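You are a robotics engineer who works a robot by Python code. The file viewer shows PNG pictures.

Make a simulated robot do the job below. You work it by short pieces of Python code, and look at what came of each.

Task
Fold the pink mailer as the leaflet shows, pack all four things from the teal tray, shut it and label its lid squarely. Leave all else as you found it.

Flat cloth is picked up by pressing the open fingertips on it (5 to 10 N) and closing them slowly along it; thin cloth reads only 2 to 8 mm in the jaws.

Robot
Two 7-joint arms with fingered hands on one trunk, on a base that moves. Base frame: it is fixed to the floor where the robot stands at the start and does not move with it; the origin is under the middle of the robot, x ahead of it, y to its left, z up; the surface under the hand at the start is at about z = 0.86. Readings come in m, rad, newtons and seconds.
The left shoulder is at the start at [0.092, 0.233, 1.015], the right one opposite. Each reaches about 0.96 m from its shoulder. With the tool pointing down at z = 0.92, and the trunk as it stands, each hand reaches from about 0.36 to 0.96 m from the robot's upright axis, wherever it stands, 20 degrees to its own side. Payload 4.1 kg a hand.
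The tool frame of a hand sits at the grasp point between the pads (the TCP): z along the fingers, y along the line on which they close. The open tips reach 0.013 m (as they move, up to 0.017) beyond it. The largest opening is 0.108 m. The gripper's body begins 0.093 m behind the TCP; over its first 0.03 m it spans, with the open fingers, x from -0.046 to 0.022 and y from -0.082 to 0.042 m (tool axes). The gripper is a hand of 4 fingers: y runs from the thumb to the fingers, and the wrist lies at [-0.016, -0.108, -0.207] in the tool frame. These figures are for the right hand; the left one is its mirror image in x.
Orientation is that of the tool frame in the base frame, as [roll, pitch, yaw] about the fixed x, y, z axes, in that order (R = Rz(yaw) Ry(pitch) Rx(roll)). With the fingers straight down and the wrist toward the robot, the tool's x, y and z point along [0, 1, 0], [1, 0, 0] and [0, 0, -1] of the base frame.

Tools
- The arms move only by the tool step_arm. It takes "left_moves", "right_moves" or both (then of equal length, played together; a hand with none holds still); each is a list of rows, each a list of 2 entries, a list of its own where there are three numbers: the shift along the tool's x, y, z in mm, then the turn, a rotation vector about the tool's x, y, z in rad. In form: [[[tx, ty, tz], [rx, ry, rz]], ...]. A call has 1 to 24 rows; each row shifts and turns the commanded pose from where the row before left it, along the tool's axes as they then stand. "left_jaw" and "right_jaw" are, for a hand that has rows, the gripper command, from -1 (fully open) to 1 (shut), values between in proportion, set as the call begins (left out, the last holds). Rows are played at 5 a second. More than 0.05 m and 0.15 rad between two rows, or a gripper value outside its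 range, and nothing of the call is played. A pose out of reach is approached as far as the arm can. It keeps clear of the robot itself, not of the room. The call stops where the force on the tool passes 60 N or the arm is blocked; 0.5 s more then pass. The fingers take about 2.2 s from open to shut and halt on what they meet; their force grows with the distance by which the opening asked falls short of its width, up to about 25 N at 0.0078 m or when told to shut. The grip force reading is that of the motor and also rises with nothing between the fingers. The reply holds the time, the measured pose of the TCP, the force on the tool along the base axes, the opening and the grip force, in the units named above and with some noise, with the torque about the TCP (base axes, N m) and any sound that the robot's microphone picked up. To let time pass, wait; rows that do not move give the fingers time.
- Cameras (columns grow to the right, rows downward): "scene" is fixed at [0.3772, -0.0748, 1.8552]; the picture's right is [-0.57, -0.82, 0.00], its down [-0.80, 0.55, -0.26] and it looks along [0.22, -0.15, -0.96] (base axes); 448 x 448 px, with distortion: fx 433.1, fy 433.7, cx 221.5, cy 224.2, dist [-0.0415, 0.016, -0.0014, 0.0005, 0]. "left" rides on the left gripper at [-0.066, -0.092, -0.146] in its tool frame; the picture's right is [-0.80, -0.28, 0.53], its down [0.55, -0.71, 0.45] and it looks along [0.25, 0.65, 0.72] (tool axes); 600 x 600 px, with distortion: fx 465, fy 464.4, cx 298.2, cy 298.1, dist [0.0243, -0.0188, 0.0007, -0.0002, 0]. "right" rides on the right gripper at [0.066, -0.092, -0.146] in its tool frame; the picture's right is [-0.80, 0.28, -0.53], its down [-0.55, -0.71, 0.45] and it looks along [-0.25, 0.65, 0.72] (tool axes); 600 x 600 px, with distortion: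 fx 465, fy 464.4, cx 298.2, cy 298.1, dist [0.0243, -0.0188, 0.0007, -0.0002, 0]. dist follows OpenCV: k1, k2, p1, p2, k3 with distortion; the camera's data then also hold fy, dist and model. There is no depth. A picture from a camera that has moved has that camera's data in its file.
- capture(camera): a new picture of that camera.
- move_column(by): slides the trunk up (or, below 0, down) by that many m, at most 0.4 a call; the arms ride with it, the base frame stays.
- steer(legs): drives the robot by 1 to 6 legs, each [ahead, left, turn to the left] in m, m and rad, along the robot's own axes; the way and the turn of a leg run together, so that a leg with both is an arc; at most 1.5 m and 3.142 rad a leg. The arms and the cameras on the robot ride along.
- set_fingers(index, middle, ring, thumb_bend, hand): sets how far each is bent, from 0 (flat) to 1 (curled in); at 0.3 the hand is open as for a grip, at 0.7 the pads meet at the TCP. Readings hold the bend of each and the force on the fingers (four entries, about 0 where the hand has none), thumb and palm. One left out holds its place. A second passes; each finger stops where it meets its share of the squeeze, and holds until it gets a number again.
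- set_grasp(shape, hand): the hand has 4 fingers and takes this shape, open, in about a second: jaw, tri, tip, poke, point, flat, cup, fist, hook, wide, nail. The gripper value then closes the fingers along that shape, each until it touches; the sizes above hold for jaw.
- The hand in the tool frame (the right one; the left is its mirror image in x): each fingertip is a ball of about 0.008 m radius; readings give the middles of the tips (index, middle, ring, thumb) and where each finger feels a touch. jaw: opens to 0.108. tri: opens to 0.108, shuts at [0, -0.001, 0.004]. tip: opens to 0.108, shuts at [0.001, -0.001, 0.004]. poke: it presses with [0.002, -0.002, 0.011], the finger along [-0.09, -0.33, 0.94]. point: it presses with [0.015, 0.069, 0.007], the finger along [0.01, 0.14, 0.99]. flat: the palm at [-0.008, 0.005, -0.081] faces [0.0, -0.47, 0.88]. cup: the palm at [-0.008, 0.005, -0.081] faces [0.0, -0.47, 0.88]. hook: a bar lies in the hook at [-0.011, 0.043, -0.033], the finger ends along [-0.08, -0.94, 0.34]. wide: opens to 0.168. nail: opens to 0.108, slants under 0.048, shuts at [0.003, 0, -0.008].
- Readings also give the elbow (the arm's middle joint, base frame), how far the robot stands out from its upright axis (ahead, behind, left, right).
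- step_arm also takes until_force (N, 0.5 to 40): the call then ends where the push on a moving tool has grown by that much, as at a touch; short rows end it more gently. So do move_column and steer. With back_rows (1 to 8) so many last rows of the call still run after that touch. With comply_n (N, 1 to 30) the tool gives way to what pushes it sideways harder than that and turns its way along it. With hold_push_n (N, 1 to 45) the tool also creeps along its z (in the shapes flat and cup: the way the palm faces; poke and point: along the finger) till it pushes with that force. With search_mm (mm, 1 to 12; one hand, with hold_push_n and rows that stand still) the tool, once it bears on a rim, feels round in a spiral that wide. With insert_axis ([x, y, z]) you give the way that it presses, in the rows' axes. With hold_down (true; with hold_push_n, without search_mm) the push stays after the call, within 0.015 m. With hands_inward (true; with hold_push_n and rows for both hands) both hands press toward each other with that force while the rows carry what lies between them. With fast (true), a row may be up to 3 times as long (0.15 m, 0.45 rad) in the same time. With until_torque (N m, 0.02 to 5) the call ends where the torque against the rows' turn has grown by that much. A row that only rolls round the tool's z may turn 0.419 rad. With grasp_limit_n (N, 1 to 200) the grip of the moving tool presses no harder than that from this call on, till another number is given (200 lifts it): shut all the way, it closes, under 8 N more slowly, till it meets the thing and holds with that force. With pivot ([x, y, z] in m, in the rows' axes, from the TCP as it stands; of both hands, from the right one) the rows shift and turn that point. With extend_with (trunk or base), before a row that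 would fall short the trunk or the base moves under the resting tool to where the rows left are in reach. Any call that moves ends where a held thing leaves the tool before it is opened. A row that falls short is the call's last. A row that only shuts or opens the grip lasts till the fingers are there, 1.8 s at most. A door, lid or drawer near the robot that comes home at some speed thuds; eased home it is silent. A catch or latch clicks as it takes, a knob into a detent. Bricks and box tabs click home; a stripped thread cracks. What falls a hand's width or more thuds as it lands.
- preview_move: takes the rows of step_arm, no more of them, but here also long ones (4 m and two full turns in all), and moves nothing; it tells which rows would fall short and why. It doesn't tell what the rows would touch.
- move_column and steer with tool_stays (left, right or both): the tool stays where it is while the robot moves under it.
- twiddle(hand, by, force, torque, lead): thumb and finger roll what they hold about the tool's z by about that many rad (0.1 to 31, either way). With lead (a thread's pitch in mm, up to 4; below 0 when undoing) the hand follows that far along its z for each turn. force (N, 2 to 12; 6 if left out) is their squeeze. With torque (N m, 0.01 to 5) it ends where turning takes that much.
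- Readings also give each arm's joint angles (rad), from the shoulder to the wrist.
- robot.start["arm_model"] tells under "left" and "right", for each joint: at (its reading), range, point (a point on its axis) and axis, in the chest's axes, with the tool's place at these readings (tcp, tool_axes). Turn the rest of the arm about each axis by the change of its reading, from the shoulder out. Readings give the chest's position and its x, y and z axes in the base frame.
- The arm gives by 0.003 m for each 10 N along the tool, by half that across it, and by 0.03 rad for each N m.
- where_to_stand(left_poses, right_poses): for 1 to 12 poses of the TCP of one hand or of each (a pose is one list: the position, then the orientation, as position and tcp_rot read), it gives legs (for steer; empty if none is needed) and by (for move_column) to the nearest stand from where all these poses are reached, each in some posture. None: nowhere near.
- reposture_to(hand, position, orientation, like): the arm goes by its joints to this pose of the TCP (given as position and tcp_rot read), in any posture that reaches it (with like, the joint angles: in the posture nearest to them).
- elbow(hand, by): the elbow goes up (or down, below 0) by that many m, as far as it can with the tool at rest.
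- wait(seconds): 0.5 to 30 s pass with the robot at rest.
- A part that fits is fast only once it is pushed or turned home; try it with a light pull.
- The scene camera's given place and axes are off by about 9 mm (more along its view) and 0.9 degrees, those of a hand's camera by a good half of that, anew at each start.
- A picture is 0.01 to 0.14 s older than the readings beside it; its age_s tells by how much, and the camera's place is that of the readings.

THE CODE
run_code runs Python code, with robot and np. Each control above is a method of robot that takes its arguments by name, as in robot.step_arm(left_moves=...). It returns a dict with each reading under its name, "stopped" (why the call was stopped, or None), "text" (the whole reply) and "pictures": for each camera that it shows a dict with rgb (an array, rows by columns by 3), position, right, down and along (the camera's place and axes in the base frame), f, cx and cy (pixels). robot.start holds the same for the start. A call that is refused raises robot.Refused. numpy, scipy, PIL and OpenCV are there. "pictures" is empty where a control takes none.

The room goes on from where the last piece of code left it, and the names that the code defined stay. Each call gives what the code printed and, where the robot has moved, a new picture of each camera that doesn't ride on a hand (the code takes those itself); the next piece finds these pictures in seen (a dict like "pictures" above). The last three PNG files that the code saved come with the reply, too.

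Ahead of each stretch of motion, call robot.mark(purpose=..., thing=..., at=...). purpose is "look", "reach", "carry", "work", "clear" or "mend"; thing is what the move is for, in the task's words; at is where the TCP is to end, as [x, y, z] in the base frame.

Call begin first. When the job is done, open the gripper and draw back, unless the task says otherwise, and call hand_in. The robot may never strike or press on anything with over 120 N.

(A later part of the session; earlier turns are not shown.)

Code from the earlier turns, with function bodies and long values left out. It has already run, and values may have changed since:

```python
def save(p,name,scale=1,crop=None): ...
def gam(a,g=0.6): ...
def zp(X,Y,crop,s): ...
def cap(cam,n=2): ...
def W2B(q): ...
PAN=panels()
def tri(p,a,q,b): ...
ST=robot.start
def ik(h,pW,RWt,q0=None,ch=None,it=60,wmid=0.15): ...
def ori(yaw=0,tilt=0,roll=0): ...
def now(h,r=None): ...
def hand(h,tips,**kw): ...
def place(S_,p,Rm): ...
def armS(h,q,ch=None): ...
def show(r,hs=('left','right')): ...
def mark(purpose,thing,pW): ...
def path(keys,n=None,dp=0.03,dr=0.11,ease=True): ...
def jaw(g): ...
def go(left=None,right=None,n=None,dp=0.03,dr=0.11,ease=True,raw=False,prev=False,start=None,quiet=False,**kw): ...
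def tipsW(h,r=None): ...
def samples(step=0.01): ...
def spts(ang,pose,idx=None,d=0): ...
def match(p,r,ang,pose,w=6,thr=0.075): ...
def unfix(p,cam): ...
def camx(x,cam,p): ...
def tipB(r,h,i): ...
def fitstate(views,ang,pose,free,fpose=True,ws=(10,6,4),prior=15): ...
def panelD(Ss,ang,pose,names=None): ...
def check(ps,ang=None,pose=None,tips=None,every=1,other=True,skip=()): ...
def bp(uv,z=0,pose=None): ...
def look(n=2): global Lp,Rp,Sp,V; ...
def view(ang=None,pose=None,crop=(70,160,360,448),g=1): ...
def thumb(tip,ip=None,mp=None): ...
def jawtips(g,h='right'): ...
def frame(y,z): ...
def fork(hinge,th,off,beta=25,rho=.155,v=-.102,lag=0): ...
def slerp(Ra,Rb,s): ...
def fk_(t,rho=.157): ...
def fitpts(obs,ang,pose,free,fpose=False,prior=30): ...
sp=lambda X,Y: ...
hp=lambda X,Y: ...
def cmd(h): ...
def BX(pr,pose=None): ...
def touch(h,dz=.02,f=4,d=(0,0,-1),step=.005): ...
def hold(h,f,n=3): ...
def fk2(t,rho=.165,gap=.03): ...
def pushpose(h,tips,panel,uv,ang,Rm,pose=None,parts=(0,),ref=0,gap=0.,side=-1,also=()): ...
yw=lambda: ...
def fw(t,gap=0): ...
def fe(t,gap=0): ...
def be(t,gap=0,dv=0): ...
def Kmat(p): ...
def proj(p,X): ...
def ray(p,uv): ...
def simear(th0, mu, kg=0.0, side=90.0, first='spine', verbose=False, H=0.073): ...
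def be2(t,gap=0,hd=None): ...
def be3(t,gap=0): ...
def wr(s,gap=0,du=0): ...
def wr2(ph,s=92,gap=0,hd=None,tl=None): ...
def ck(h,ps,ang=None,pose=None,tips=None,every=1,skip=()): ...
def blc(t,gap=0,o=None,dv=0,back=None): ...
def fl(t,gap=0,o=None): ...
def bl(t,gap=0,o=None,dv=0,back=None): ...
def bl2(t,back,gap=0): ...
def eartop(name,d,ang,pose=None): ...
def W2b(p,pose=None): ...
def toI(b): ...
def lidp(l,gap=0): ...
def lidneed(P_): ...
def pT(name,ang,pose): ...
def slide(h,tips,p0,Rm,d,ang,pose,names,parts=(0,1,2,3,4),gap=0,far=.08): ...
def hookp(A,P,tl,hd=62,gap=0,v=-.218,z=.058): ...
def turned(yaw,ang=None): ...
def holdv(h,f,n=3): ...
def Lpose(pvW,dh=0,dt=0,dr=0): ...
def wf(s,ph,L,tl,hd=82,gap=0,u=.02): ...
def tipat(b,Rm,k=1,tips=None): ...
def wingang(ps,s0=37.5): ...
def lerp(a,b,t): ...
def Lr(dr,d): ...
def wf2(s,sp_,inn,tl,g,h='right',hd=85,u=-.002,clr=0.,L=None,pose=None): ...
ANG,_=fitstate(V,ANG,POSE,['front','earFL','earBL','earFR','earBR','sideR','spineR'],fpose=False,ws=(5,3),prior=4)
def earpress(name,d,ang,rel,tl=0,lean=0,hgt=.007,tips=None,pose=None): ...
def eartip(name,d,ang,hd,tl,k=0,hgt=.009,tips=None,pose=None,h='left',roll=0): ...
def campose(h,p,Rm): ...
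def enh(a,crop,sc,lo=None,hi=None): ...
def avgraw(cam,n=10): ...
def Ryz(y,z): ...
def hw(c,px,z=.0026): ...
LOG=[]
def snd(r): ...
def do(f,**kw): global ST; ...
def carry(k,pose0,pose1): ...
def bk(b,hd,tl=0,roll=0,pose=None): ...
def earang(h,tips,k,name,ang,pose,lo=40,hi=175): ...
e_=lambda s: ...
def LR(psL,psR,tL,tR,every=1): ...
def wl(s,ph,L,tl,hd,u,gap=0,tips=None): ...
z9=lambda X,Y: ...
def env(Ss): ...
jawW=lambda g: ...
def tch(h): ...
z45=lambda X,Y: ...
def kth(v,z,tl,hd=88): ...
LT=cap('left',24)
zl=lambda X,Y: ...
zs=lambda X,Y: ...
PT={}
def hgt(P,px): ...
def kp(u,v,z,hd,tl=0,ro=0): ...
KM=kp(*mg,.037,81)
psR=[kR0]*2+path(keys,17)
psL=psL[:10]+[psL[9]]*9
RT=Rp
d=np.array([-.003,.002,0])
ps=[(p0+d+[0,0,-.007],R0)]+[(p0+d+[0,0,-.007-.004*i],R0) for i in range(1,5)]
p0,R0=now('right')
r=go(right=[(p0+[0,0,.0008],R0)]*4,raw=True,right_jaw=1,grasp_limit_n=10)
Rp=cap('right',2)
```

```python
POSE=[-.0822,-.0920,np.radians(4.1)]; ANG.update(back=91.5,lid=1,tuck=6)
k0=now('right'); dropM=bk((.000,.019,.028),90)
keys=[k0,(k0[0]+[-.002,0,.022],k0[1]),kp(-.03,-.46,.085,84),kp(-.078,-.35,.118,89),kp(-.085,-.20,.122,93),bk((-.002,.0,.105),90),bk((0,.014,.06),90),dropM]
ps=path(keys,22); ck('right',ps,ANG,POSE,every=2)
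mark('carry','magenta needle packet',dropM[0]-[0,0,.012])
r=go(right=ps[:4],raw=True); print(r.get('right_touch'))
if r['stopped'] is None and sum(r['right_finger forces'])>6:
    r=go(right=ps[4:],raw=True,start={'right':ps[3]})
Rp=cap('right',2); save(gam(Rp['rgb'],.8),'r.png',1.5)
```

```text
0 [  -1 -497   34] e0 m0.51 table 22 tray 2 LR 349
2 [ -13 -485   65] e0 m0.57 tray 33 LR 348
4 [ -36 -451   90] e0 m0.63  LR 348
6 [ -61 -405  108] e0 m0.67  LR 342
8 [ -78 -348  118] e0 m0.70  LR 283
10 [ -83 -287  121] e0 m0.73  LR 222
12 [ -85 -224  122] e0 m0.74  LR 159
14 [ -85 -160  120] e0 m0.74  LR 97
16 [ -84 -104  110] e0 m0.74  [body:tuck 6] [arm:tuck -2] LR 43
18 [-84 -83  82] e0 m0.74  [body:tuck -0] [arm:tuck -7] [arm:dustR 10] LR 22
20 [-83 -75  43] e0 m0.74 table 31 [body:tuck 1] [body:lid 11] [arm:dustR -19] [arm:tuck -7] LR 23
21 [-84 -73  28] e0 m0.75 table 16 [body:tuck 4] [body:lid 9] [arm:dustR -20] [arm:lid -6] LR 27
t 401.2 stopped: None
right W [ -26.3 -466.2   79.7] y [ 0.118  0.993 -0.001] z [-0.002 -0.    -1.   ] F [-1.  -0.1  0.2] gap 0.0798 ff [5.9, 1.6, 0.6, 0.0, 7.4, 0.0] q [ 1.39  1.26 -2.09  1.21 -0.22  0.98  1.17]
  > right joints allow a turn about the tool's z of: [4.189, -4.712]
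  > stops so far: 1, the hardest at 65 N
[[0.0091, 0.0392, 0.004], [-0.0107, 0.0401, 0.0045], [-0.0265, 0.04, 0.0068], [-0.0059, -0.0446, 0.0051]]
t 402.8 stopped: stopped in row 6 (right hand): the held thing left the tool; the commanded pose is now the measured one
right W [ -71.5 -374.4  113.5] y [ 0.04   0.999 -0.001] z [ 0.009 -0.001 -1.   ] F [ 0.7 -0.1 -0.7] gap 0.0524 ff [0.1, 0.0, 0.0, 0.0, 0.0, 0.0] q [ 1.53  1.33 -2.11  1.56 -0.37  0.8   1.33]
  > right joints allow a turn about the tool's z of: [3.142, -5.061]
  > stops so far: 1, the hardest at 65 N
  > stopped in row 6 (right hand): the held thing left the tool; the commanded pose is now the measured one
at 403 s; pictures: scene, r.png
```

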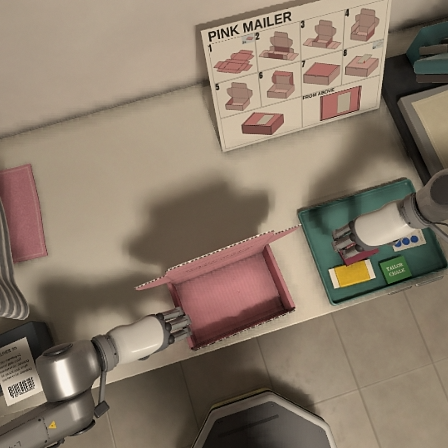

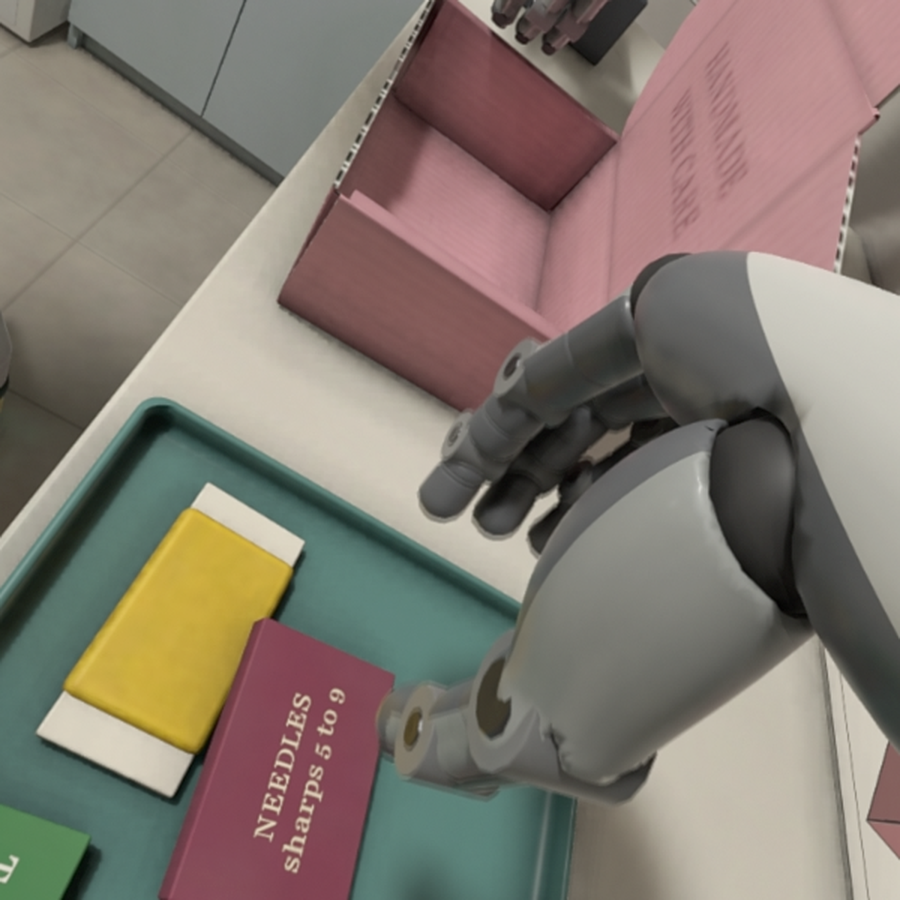

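```python
print([l for l in LOG[-1].split('\n') if l.startswith(('heard','right_fingertips','right_grasp'))])
Rp=cap('right',6); Sp=cap('scene',10); Lp=cap('left',8)
save(enh(Rp['rgb'].astype(float),(0,300,300,600),3.2,lo=0,hi=255),'r.png'); save(enh(Sp['rgb'].astype(float),(290,165,448,315),6,lo=0,hi=255),'s.png'); save(enh(Lp['rgb'].astype(float),(260,90,410,240),6,lo=0,hi=255),'l.png')
```

```text
['right_grasp_force: 0.0', 'right_fingertips: [[0.0084, 0.0296, 0.0046], [-0.0097, 0.0364, 0.0041], [-0.029, 0.0362, 0.0002], [-0.0022, -0.0337, 0.0031]]']
at 404 s; pictures: r.png, s.png, l.png
```

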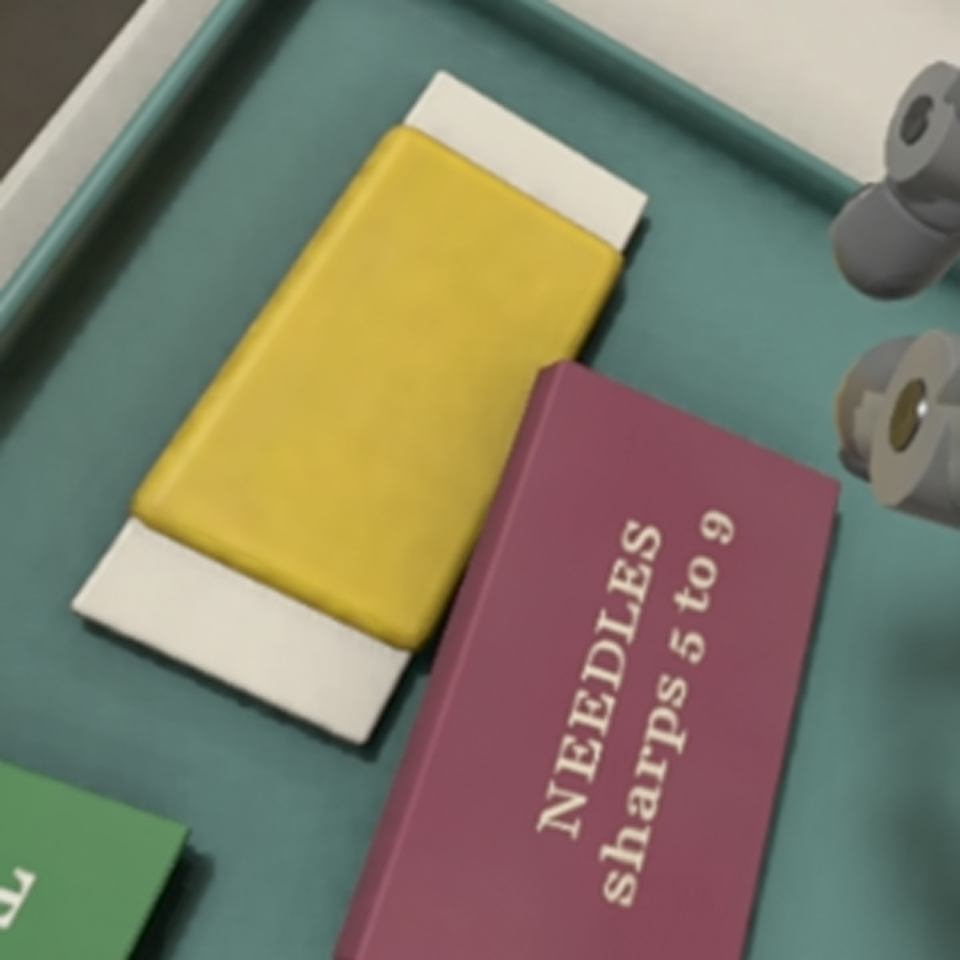

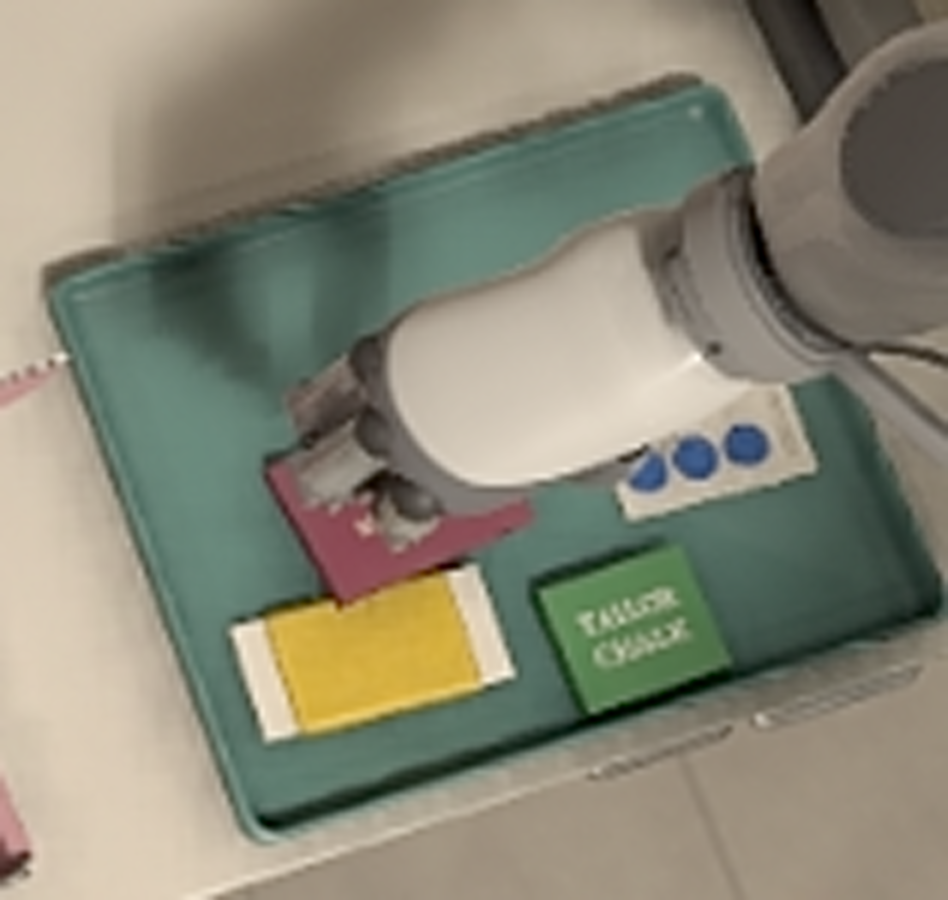

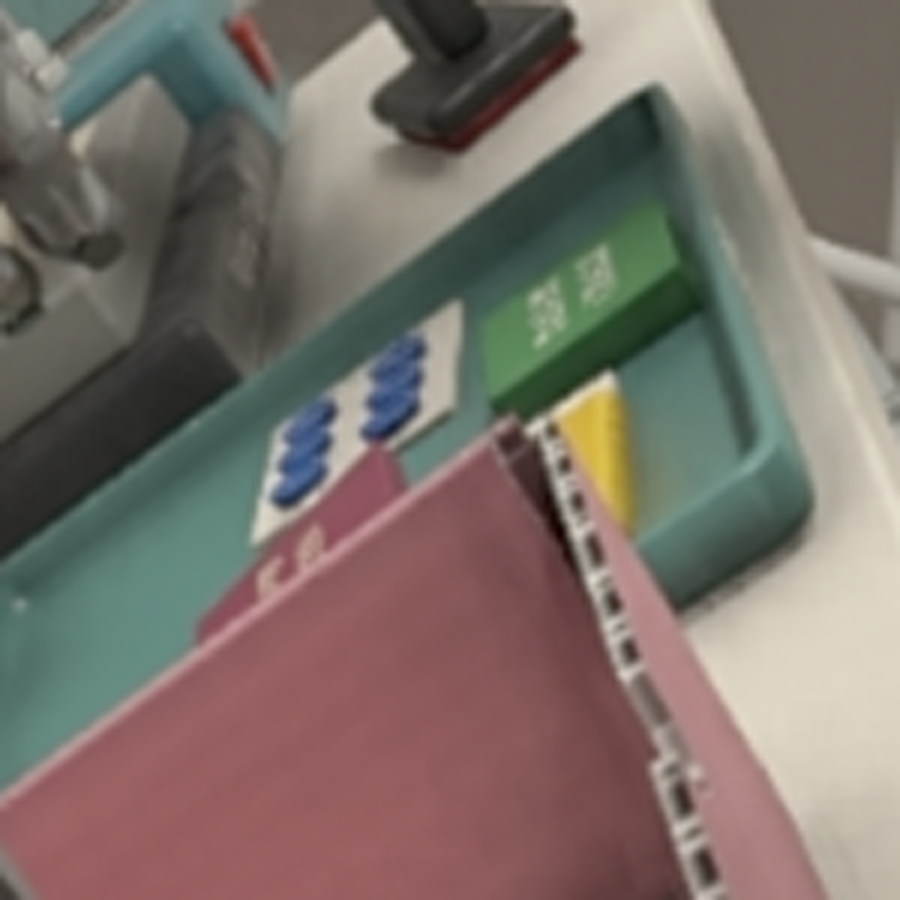

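```python
zr=lambda X,Y: zp(X,Y,(0,300),3.2); zl2=lambda X,Y: zp(X,Y,(260,90),6)
for nm,c,a,c2,b in (('FL',Rp,zr(561,359),Sp,zs(341,606)),('BL',Rp,zr(840,483),Sp,zs(270,466)),('FR',Lp,zl2(384,445),Sp,zs(535,516)),('yBR',Rp,zr(363,741),Sp,zs(476,562)),('yBL',Rp,zr(648,197),LT,zl(507,812)),('ywFR',Rp,zr(135,505),Sp,zs(483,686))):
    P,e=tri(c,a,c2,b); PT[nm]=P; print(nm,(P*1e3).round(1),round(e*1e3,1))
def hgtc(c,P,px):
    zz=np.arange(-.01,.04,.0002); q=proj(c,W2B(np.c_[np.tile(P[:2],(len(zz),1)),zz])); return zz[np.linalg.norm(q-px,axis=1).argmin()]
print('FL bottom',hgtc(Rp,PT['FL'],zr(540,372)))
for z in (.0105,.017): print(z,[(hw(Rp,zr(*p),z)*1e3).round(1) for p in((561,359),(840,483),(748,958),(355,958))])
```

```text
FL [ -93.4 -369.    20.4] 2.6
BL [ -34.8 -364.3   14.9] 0.3
FR [ -84.7 -453.9   18.3] 0.7
yBR [ -93.3 -428.3   10.5] 0.5
yBL [ -87.7 -329.1    9.1] 0.6
ywFR [-138.1 -412.1   12. ] 1.7
FL bottom 0.012000000000000057
0.0105 [array([ -90. , -365.1,   10.5]), array([ -32.7, -362.5,   10.5]), array([ -24.4, -436.2,   10.5]), array([ -81.5, -452.3,   10.5])]
0.017 [array([ -91.4, -367.7,   17. ]), array([ -35.6, -365.2,   17. ]), array([ -27.5, -437. ,   17. ]), array([ -83.1, -452.7,   17. ])]
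at 404 s; pictures: none, as the robot has not moved
```

```python
look(2); view()
show(ST)
print(POSE, ANG)
```

```text
t 402.8 stopped: stopped in row 6 (right hand): the held thing left the tool; the commanded pose is now the measured one
left W [-123.9   40.9   85.3] y [ 0.13  -0.919  0.371] z [ 0.063 -0.366 -0.928] F [0.3 0.3 0.3] gap 0.0367 ff [0.1, 0.0, 0.1, 0.0, 0.0, 0.0] q [ 1.42  1.12 -2.03  2.09  0.85  0.19  0.33]
right W [ -71.5 -374.4  113.5] y [ 0.04   0.999 -0.001] z [ 0.009 -0.001 -1.   ] F [ 0.7 -0.1 -0.7] gap 0.0524 ff [0.1, 0.0, 0.0, 0.0, 0.0, 0.0] q [ 1.53  1.33 -2.11  1.56 -0.37  0.8   1.33]
  > right joints allow a turn about the tool's z of: [3.142, -5.061]
  > stops so far: 1, the hardest at 65 N
  > stopped in row 6 (right hand): the held thing left the tool; the commanded pose is now the measured one
[-0.0822, -0.092, np.float64(0.0715584993317675)] {'back': 91.5, 'lid': 1, 'front': 88.5, 'earFR': 90, 'earBR': 90, 'sideR': 90, 'spineR': 90, 'earFL': 90, 'earBL': 90, 'roll': 0, 'sideL': 90, 'pitch': 0, 'innerR': 90, 'spineL': 90, 'innerL': 90, 'tuck': 6}
at 404 s; pictures: l.png, r.png, s.png
```

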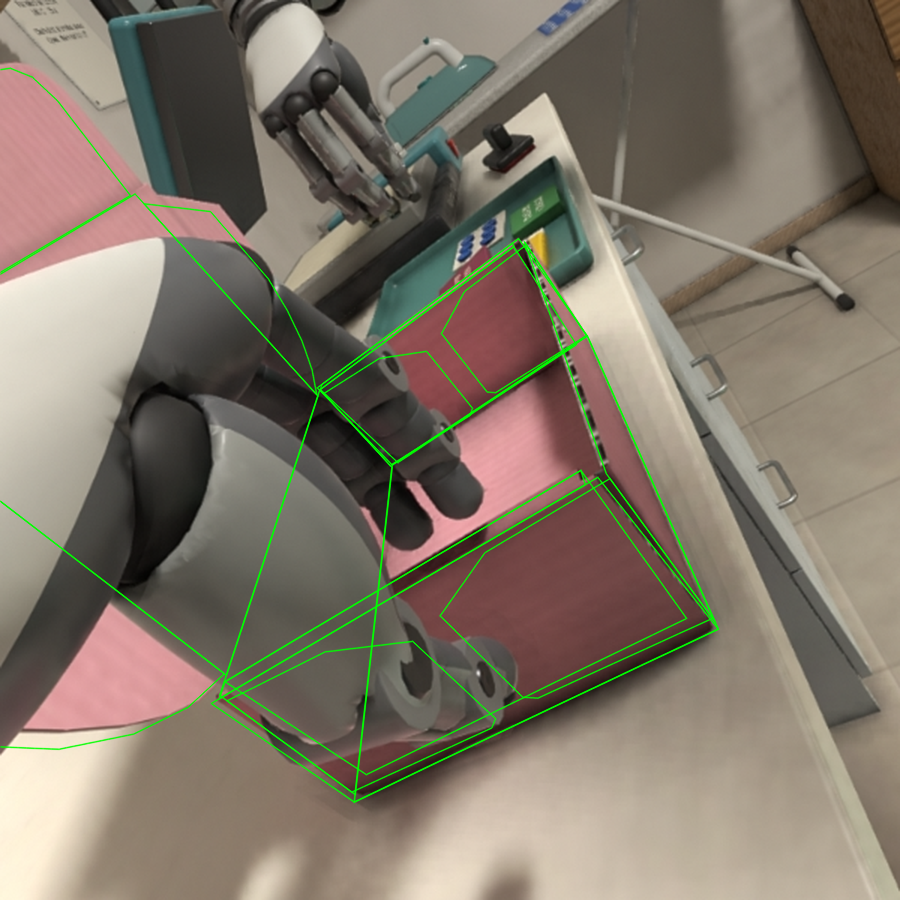

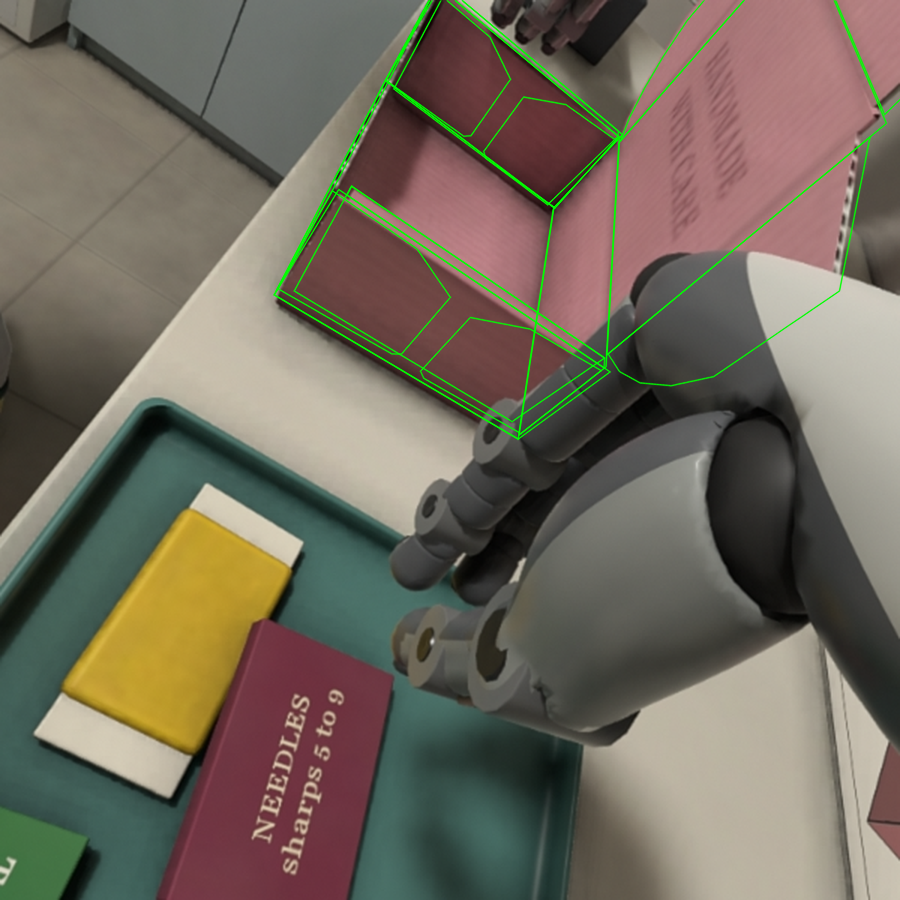

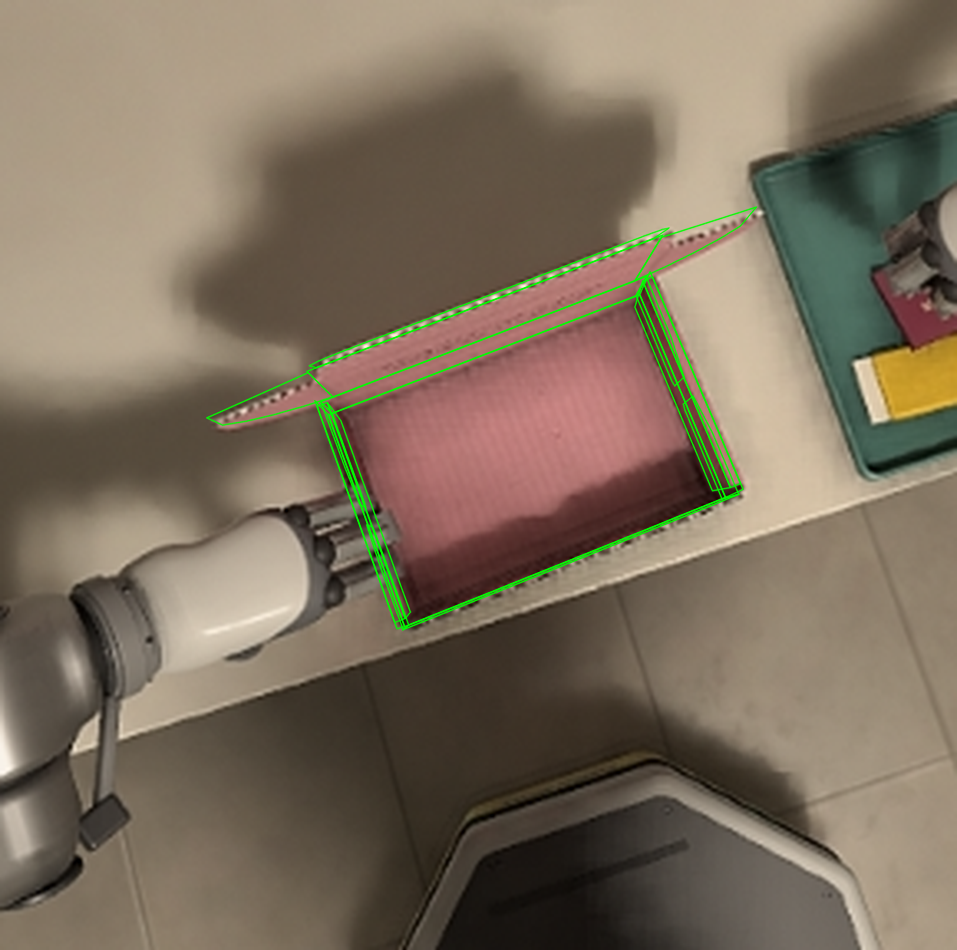

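```python
import linecache
names=[k for k in linecache.cache.keys() if k.startswith('code')]
r=do(robot.wait,seconds=.5); show(r); print(r['right_fingertips'])
Rp=cap('right',6); Sp=cap('scene',10); Lp=cap('left',8)
save(enh(Rp['rgb'].astype(float),(0,300,300,600),3.2,lo=0,hi=255),'r.png'); save(enh(Sp['rgb'].astype(float),(290,165,448,315),6,lo=0,hi=255),'s.png'); save(enh(Lp['rgb'].astype(float),(260,90,410,240),6,lo=0,hi=255),'l.png')
print(PT)
```

```text
t 404.9 stopped: None
left W [-123.    42.3   85.2] y [ 0.13  -0.919  0.371] z [ 0.06  -0.367 -0.928] F [-0.2  0.   0. ] gap 0.0367 ff [0.0, 0.0, 0.0, 0.0, 0.0, 0.0] q [ 1.42  1.12 -2.03  2.09  0.85  0.19  0.33]
right W [ -71.1 -374.2  113.2] y [ 0.04   0.999 -0.001] z [ 0.007 -0.001 -1.   ] F [-0.9 -0.1  0.5] gap 0.0 ff [0.0, 0.0, 0.0, 0.0, 0.0, 0.0] q [ 1.53  1.33 -2.11  1.55 -0.36  0.8   1.33]
  > stops so far: 1, the hardest at 65 N
[[0.009, 0.0037, 0.0039], [-0.0093, 0.0039, 0.005], [-0.0277, 0.0042, 0.0003], [0.0017, -0.008, 0.0017]]
{'mBL': array([ 0.0441, -0.4628,  0.0103]), 'mBR': array([ 0.0317, -0.5452,  0.0114]), 'mFR': array([-0.0269, -0.5359,  0.0116]), 'mFL': array([-0.0152, -0.4523,  0.0103]), 'cBL': array([-0.0354, -0.4967,  0.0059]), 'cBR': array([-0.0387, -0.5757,  0.0068]), 'cFL': array([-0.0952, -0.4939,  0.0046]), 'gBL': array([-0.1107, -0.4468,  0.0136]), 'yBL': array([-0.0877, -0.3291,  0.0091]), 'yFL': array([-0.1333, -0.326 ,  0.0085]), 'yBR': array([-0.0933, -0.4283,  0.0105]), 'ywBL': array([-0.0876, -0.3438,  0.0103]), 'ywFL': array([-0.1342, -0.3394,  0.0114]), 'btn': array([-0.0515, -0.507 ,  0.01  ]), 'btn2': array([-0.082 , -0.5472,  0.0108]), 'rimBR': array([ 0.0561, -0.5922,  0.018 ]), 'FL': array([-0.0934, -0.369 ,  0.0204]), 'BL': array([-0.0348, -0.3643,  0.0149]), 'FR': array([-0.0847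, -0.4539,  0.0183]), 'ywFR': array([-0.1381, -0.4121,  0.012 ])}
at 405 s; pictures: scene, r.png, s.png, l.png
```

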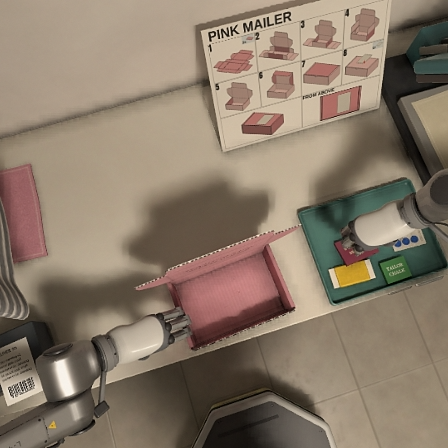

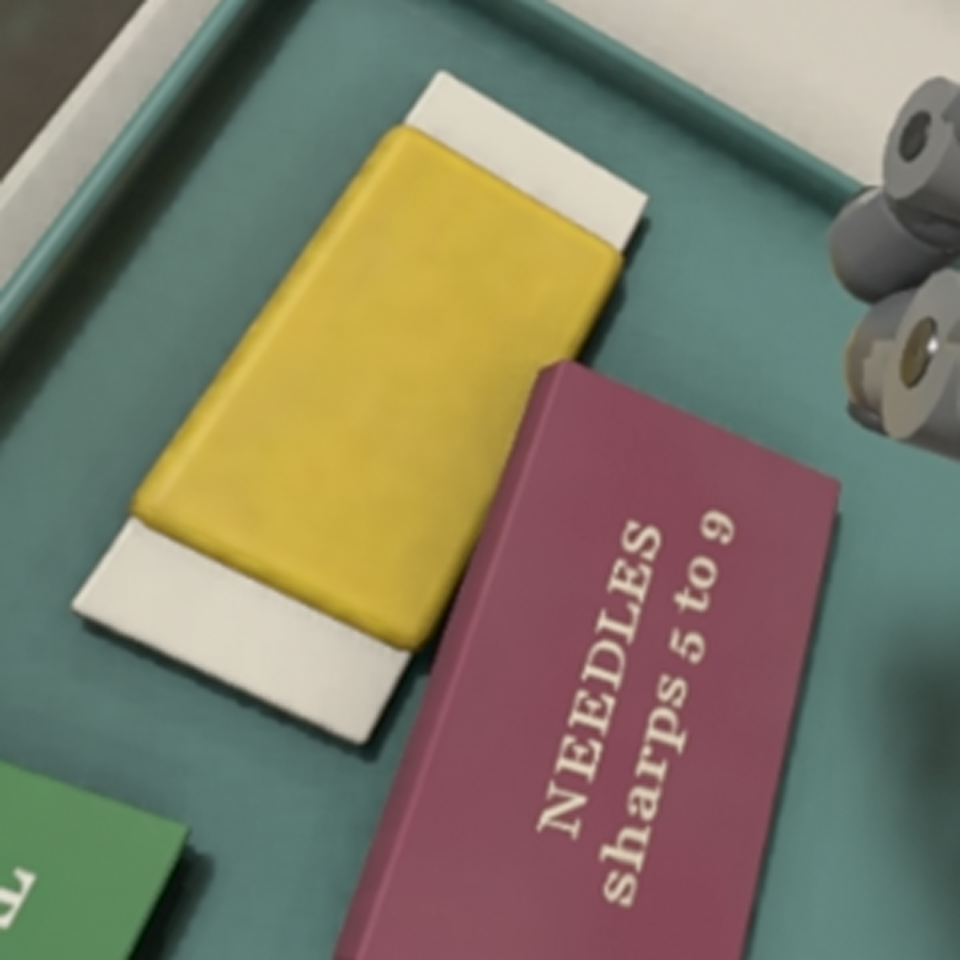

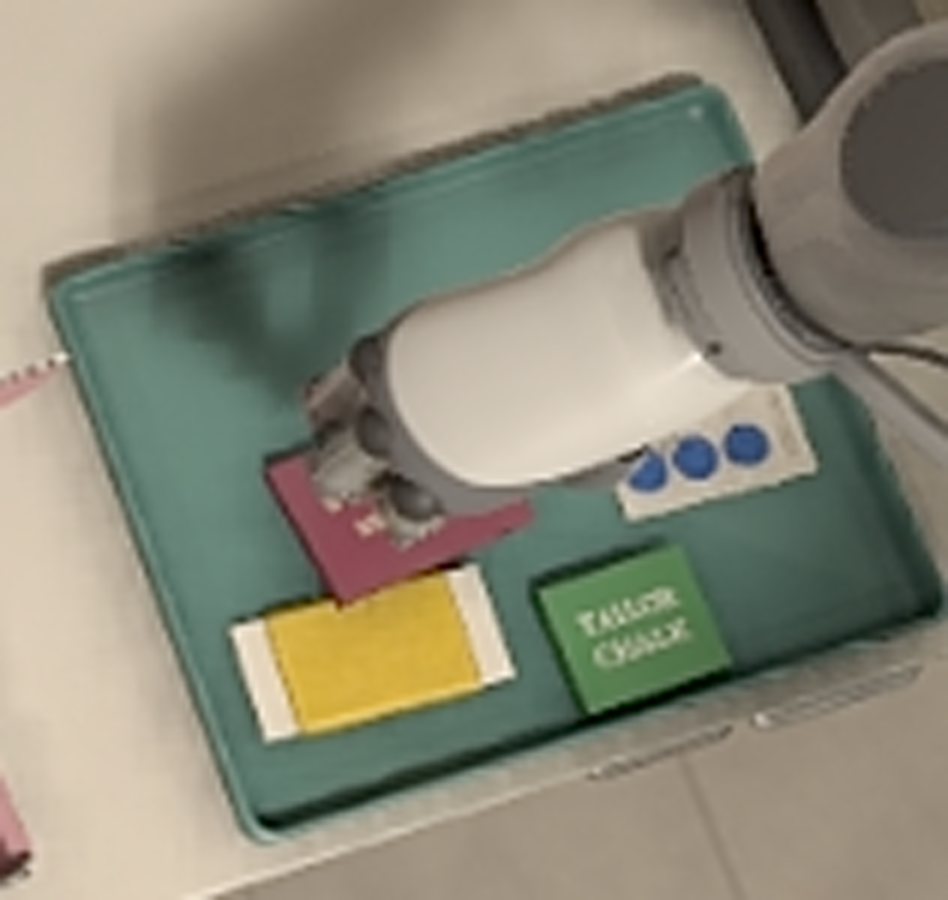

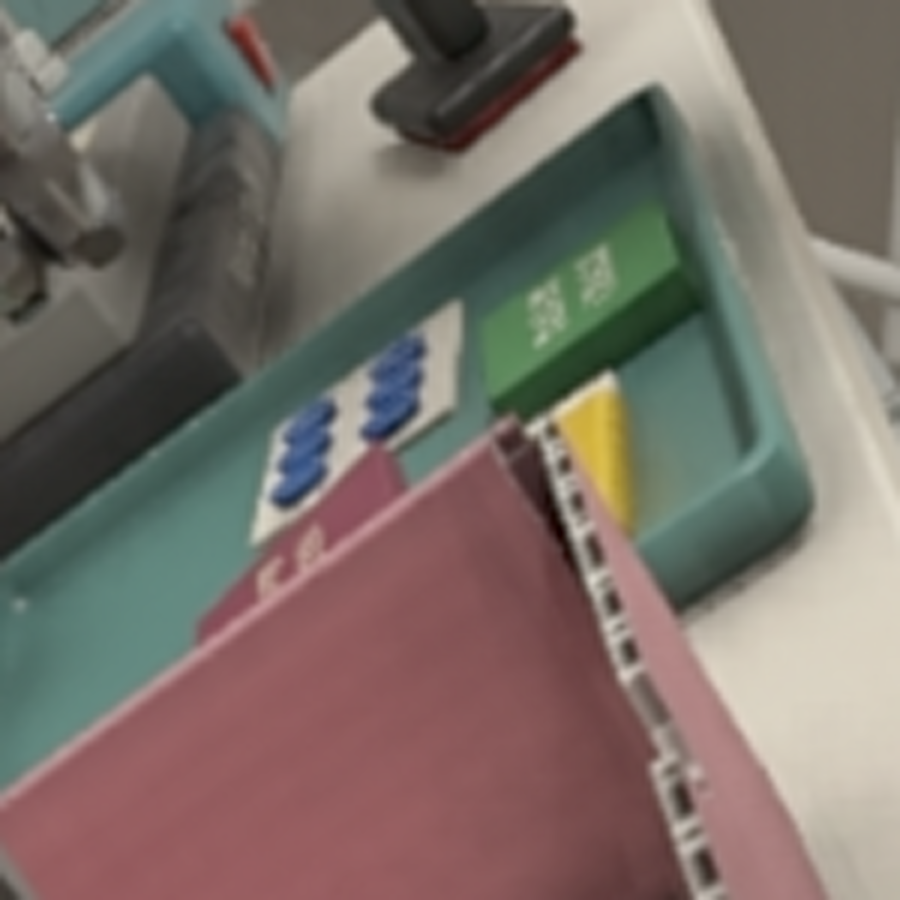

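```python
def clr(h,k,tips,ang=None,pose=None,skip=('base',),q0=None):
    ang=ANG if ang is None else ang; pose=POSE if pose is None else pose
    Hs,tg=hand(h,tips); q=ik(h,*k,q0 if q0 is not None else ST[h+'_joint angles'],it=30,wmid=.06); Ar=armS(h,q[0])
    A=np.r_[place(Hs,*k),Ar]; d=panelD(A,ang,pose,[n for n in PAN if n not in skip]); kk=sorted(d,key=d.get)[:3]
    return {n:round(d[n]*1e3) for n in kk},round(q[1]*1e3),round(q[3],2)
T95=jawtips(.094)
for hd in (0,15,30,45,60):
    for tl in (0,6):
        best=max([(min(clr('right',bk((u_,v_,.017),hd,tl),T95)[0].values()),u_,v_) for u_ in (-.008,-.003,.002) for v_ in (-.035,-.02)])
        print(hd,tl,best,clr('right',bk((best[1],best[2],.017),hd,tl),T95))
```

```text
0 0 (5, -0.003, -0.02) ({'back': 5, 'lid': 9, 'front': 10}, 0, np.float64(0.4))
0 6 (7, -0.003, -0.02) ({'back': 7, 'front': 10, 'lid': 12}, 0, np.float64(0.41))
15 0 (9, -0.008, -0.02) ({'front': 9, 'back': 9, 'lid': 13}, 0, np.float64(0.36))
15 6 (8, -0.008, -0.02) ({'front': 8, 'back': 12, 'lid': 16}, 0, np.float64(0.42))
30 0 (8, -0.008, -0.02) ({'back': 8, 'lid': 12, 'front': 16}, 0, np.float64(0.32))
30 6 (10, -0.008, -0.02) ({'back': 10, 'lid': 15, 'front': 15}, 0, np.float64(0.47))
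45 0 (11, -0.008, -0.02) ({'back': 11, 'lid': 13, 'front': 26}, 0, np.float64(0.28))
45 6 (13, -0.008, -0.02) ({'back': 13, 'lid': 16, 'front': 25}, 0, np.float64(0.45))
60 0 (18, -0.008, -0.02) ({'back': 18, 'lid': 19, 'innerR': 31}, 0, np.float64(0.31))
60 6 (20, -0.008, -0.02) ({'back': 20, 'lid': 21, 'innerR': 30}, 0, np.float64(0.48))
at 405 s; pictures: none, as the robot has not moved
```

```python
cM=np.array([-.0598,-.409]); RM=ori(92,1.3,4)
gM=np.r_[cM+[-.004,.002],.0157]; KM=(gM+[0,0,.017],RM)
k0=now('right'); psA=path([k0,(np.r_[KM[0][:2]+[-.002,.004],.06],RM),KM],10)
T100=jawtips(.102); print((T100@RM.T+gM).round(4))
ck('right',psA,ANG,POSE,T100,every=3)
dropM=bk((-.003,-.046,.020),8,2,-2)
def carryM(k0):
    keys=[k0,(k0[0]+[0,0,.03],k0[1]),kp(-.07,-.385,.095,72,2),kp(-.082,-.29,.118,42,3),bk((-.003,-.09,.112),14,3),bk((-.003,-.05,.075),8,2,-1),dropM]
    return path(keys,21)
psC=carryM((gM,RM)); ck('right',psC,ANG,POSE,jawtips(.083))
print(clr('right',dropM,T95))
go(right=psC,raw=True,prev=True,start={'right':now('right')});
```

```text
[[-0.075  -0.3483  0.0137]
 [-0.0561 -0.3476  0.0123]
 [-0.0379 -0.3471  0.0151]
 [-0.0555 -0.4657  0.0109]]
0 [ -71 -378  108] e0 m0.49  LR 307
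3 [ -68 -394   85] e0 m0.59  LR 322
6 [ -65 -404   55] e0 m0.67 tray 23 LR 335
9 [ -64 -407   33] e0 m0.74 table 20 tray -0 LR 341
0 [ -64 -407   31] e0 m0.51 table 19 tray -1 LR 344
1 [ -64 -407   46] e0 m0.54 table 34 tray 14 LR 343
2 [ -64 -406   59] e0 m0.57 tray 27 LR 341
3 [ -65 -402   72] e0 m0.60 tray 39 LR 338
4 [ -67 -396   83] e0 m0.63  LR 333
5 [ -69 -388   93] e0 m0.65  LR 326
6 [ -72 -378  100] e0 m0.64  LR 317
7 [ -75 -362  106] e0 m0.62  LR 305
8 [ -78 -343  112] e0 m0.55  LR 288
9 [ -80 -320  116] e0 m0.41  LR 269
10 [ -82 -297  118] e0 m0.20  LR 251
11 [ -82 -272  118] e6 m0.02  LR 232
12 [ -81 -244  117] e17 m0.02  [rng:dustR 9] LR 211
13 [ -80 -216  115] e0 m0.03  [mid:dustR 9] [mid:lid 10] [rng:dustR 6] LR 190
14 [ -79 -190  113] e0 m0.10  [mid:lid 5] [mid:dustR 9] [rng:dustR 5] [rng:lid 6] LR 171
15 [ -79 -168  106] e0 m0.19  [mid:lid 4] [rng:lid 5] [rng:dustR 9] LR 153
16 [ -81 -149   89] e0 m0.27  [mid:lid 5] [rng:lid 7] LR 132
17 [ -82 -141   71] e0 m0.32  [mid:lid 6] [rng:lid 8] LR 121
18 [ -82 -139   53] e0 m0.35  [mid:lid 7] [mid:back 7] [rng:lid 9] [rng:back 9] LR 110
19 [ -82 -138   36] e0 m0.38 table 23 [mid:back 7] [mid:lid 8] [rng:back 9] [rng:lid 11] LR 102
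20 [ -82 -138   20] e0 m0.40 table 7 [idx:base 7] [mid:back 8] [mid:base 8] [rng:back 10] [thb:base 5] LR 96
({'back': 5, 'lid': 8, 'front': 12}, 0, np.float64(0.39))
21 rows every row is in reach
right fingertips at the last pose, as now bent (base frame): [[0.442, -0.183, 0.876], [0.441, -0.202, 0.878], [0.44, -0.22, 0.882], [0.43, -0.19, 0.878]]
at 405 s; pictures: scene
```

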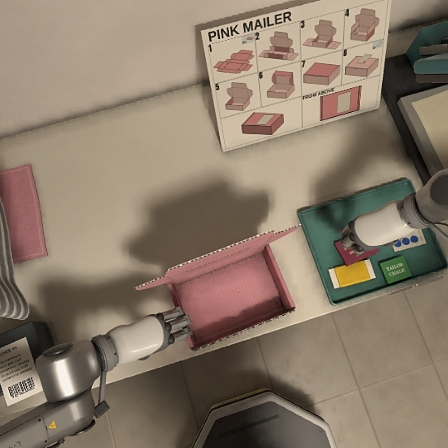

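```python
mark('reach','magenta needle packet',gM)
r=go(right=psA,raw=True,right_jaw=jaw(.099),grasp_limit_n=200); print(np.round(tipsW('right')*1e3,1))
Rp=cap('right',3); save(gam(Rp['rgb'],.8),'r.png',1.5)
```

```text
t 407.4 stopped: None
right W [ -63.5 -408.5   33.8] y [-0.036  0.999  0.025] z [-0.072  0.022 -0.997] F [-0.3  0.5 -0.7] gap 0.0993 ff [0.0, 0.0, 0.0, 0.0, 0.0, 0.0] q [ 1.33  1.19 -2.08  1.28 -0.27  0.97  1.13]
  > right joints allow a turn about the tool's z of: [4.189, -6.109]
  > stops so far: 1, the hardest at 65 N
[[ -74.3 -351.6   31.7]
 [ -55.9 -351.4   31. ]
 [ -37.5 -350.3   33.1]
 [ -55.4 -465.5   29. ]]
at 407 s; pictures: scene, r.png
```

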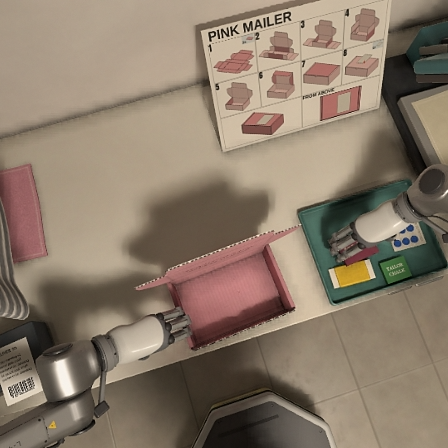

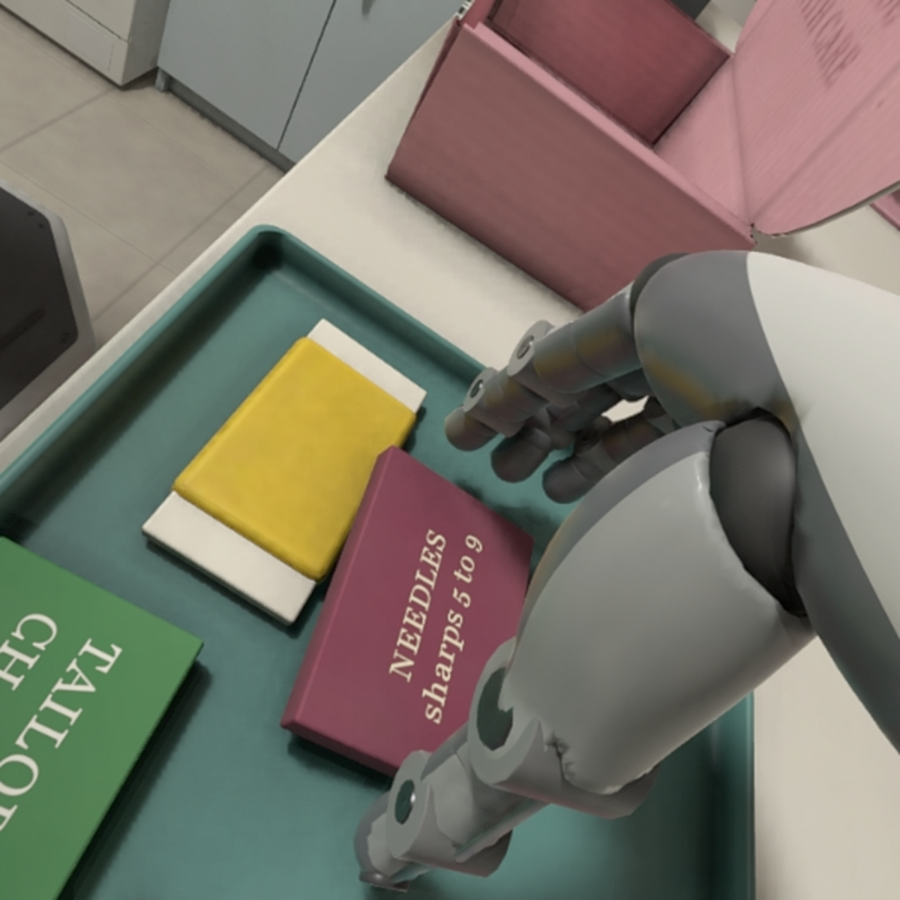

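```python
RT2=Rp
print([(hw(Rp,hp(*p),z)*1e3).round(1) for p,z in (((391,447),.019),((281,724),.018),((533,540),.012),((323,319),.009),((425,395),.009),((291,622),.009),((143,528),.009),((203,643),.0145),((3,537),.0145))])
p0,R0=now('right'); RM=ori(92,.6,4)
ps=[(p0+[-.0005,0,-.008],RM)]+[(p0+[-.0005,0,-.008-.003*i],RM) for i in range(1,6)]
r=go(right=ps,raw=True,until_force=2.5); print(np.round(tipsW('right')*1e3,1))
p0,R0=now('right')
if tipsW('right')[:,2].min()<.0135:
    r=go(right=[(p0,R0)]*4,raw=True,right_jaw=1,grasp_limit_n=6); print(np.round(tipsW('right')*1e3,1),r['right_fingertips'],r.get('right_touch'),r['right_grasp_force'])
Rp=cap('right',2); save(gam(Rp['rgb'],.8),'r.png',1.5)
```

```text
[array([ -91.7, -368.2,   19. ]), array([ -85.5, -454.7,   18. ]), array([ -33.3, -363.2,   12. ]), array([-131.5, -326.7,    9. ]), array([ -87.5, -330.4,    9. ]), array([ -92.9, -428.4,    9. ]), array([-136.8, -425.7,    9. ]), array([-109.7, -445.7,   14.5]), array([-158.5, -445.9,   14.5])]
t 409.2 stopped: stopped in row 6 (right hand): the force on the tool changed by as much as was asked; the commanded pose now lies on the row's line, as far along as the tool got
right W [ -66.  -406.9   17.3] y [-0.026  1.     0.014] z [-0.069  0.012 -0.998] F [ 0.7 -0.6  0.8] gap 0.0991 ff [0.0, 1.1, 0.0, 0.0, 0.0, 0.1] q [ 1.31  1.17 -2.07  1.27 -0.27  0.94  1.13]
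  > right joints allow a turn about the tool's z of: [4.014, -6.109]
  > stops so far: 1, the hardest at 65 N
  > stopped in row 6 (right hand): the force on the tool changed by as much as was asked; the commanded pose now lies on the row's line, as far along as the tool got
[[ -76.3 -349.9   14.6]
 [ -57.9 -349.9   13.9]
 [ -39.5 -349.    16. ]
 [ -58.6 -464.1   13.1]]
t 411.2 stopped: None
right W [ -63.9 -406.2   17.2] y [-0.026  1.     0.014] z [-0.069  0.012 -0.998] F [-0.8  0.2  2.4] gap 0.0835 ff [3.2, 3.3, 0.8, 0.0, 5.9, 0.0] q [ 1.31  1.17 -2.07  1.27 -0.27  0.94  1.13]
  > right joints allow a turn about the tool's z of: [4.014, -6.109]
  > stops so far: 1, the hardest at 65 N
[[ -73.8 -360.9   13.8]
 [ -55.  -358.6   13.1]
 [ -37.3 -357.7   15.8]
 [ -57.  -456.1   12.8]] [[0.0084, 0.0455, 0.0046], [-0.0105, 0.0473, 0.004], [-0.028, 0.0478, 0.0001], [-0.0059, -0.0501, 0.0033]] [[0.0089, 0.0405, 0.0046], [-0.012, 0.0437, 0.008], [-0.0286, 0.0408, 0.0003], [-0.0058, -0.0442, 0.0029]] 6.2
at 411 s; pictures: scene, r.png
```

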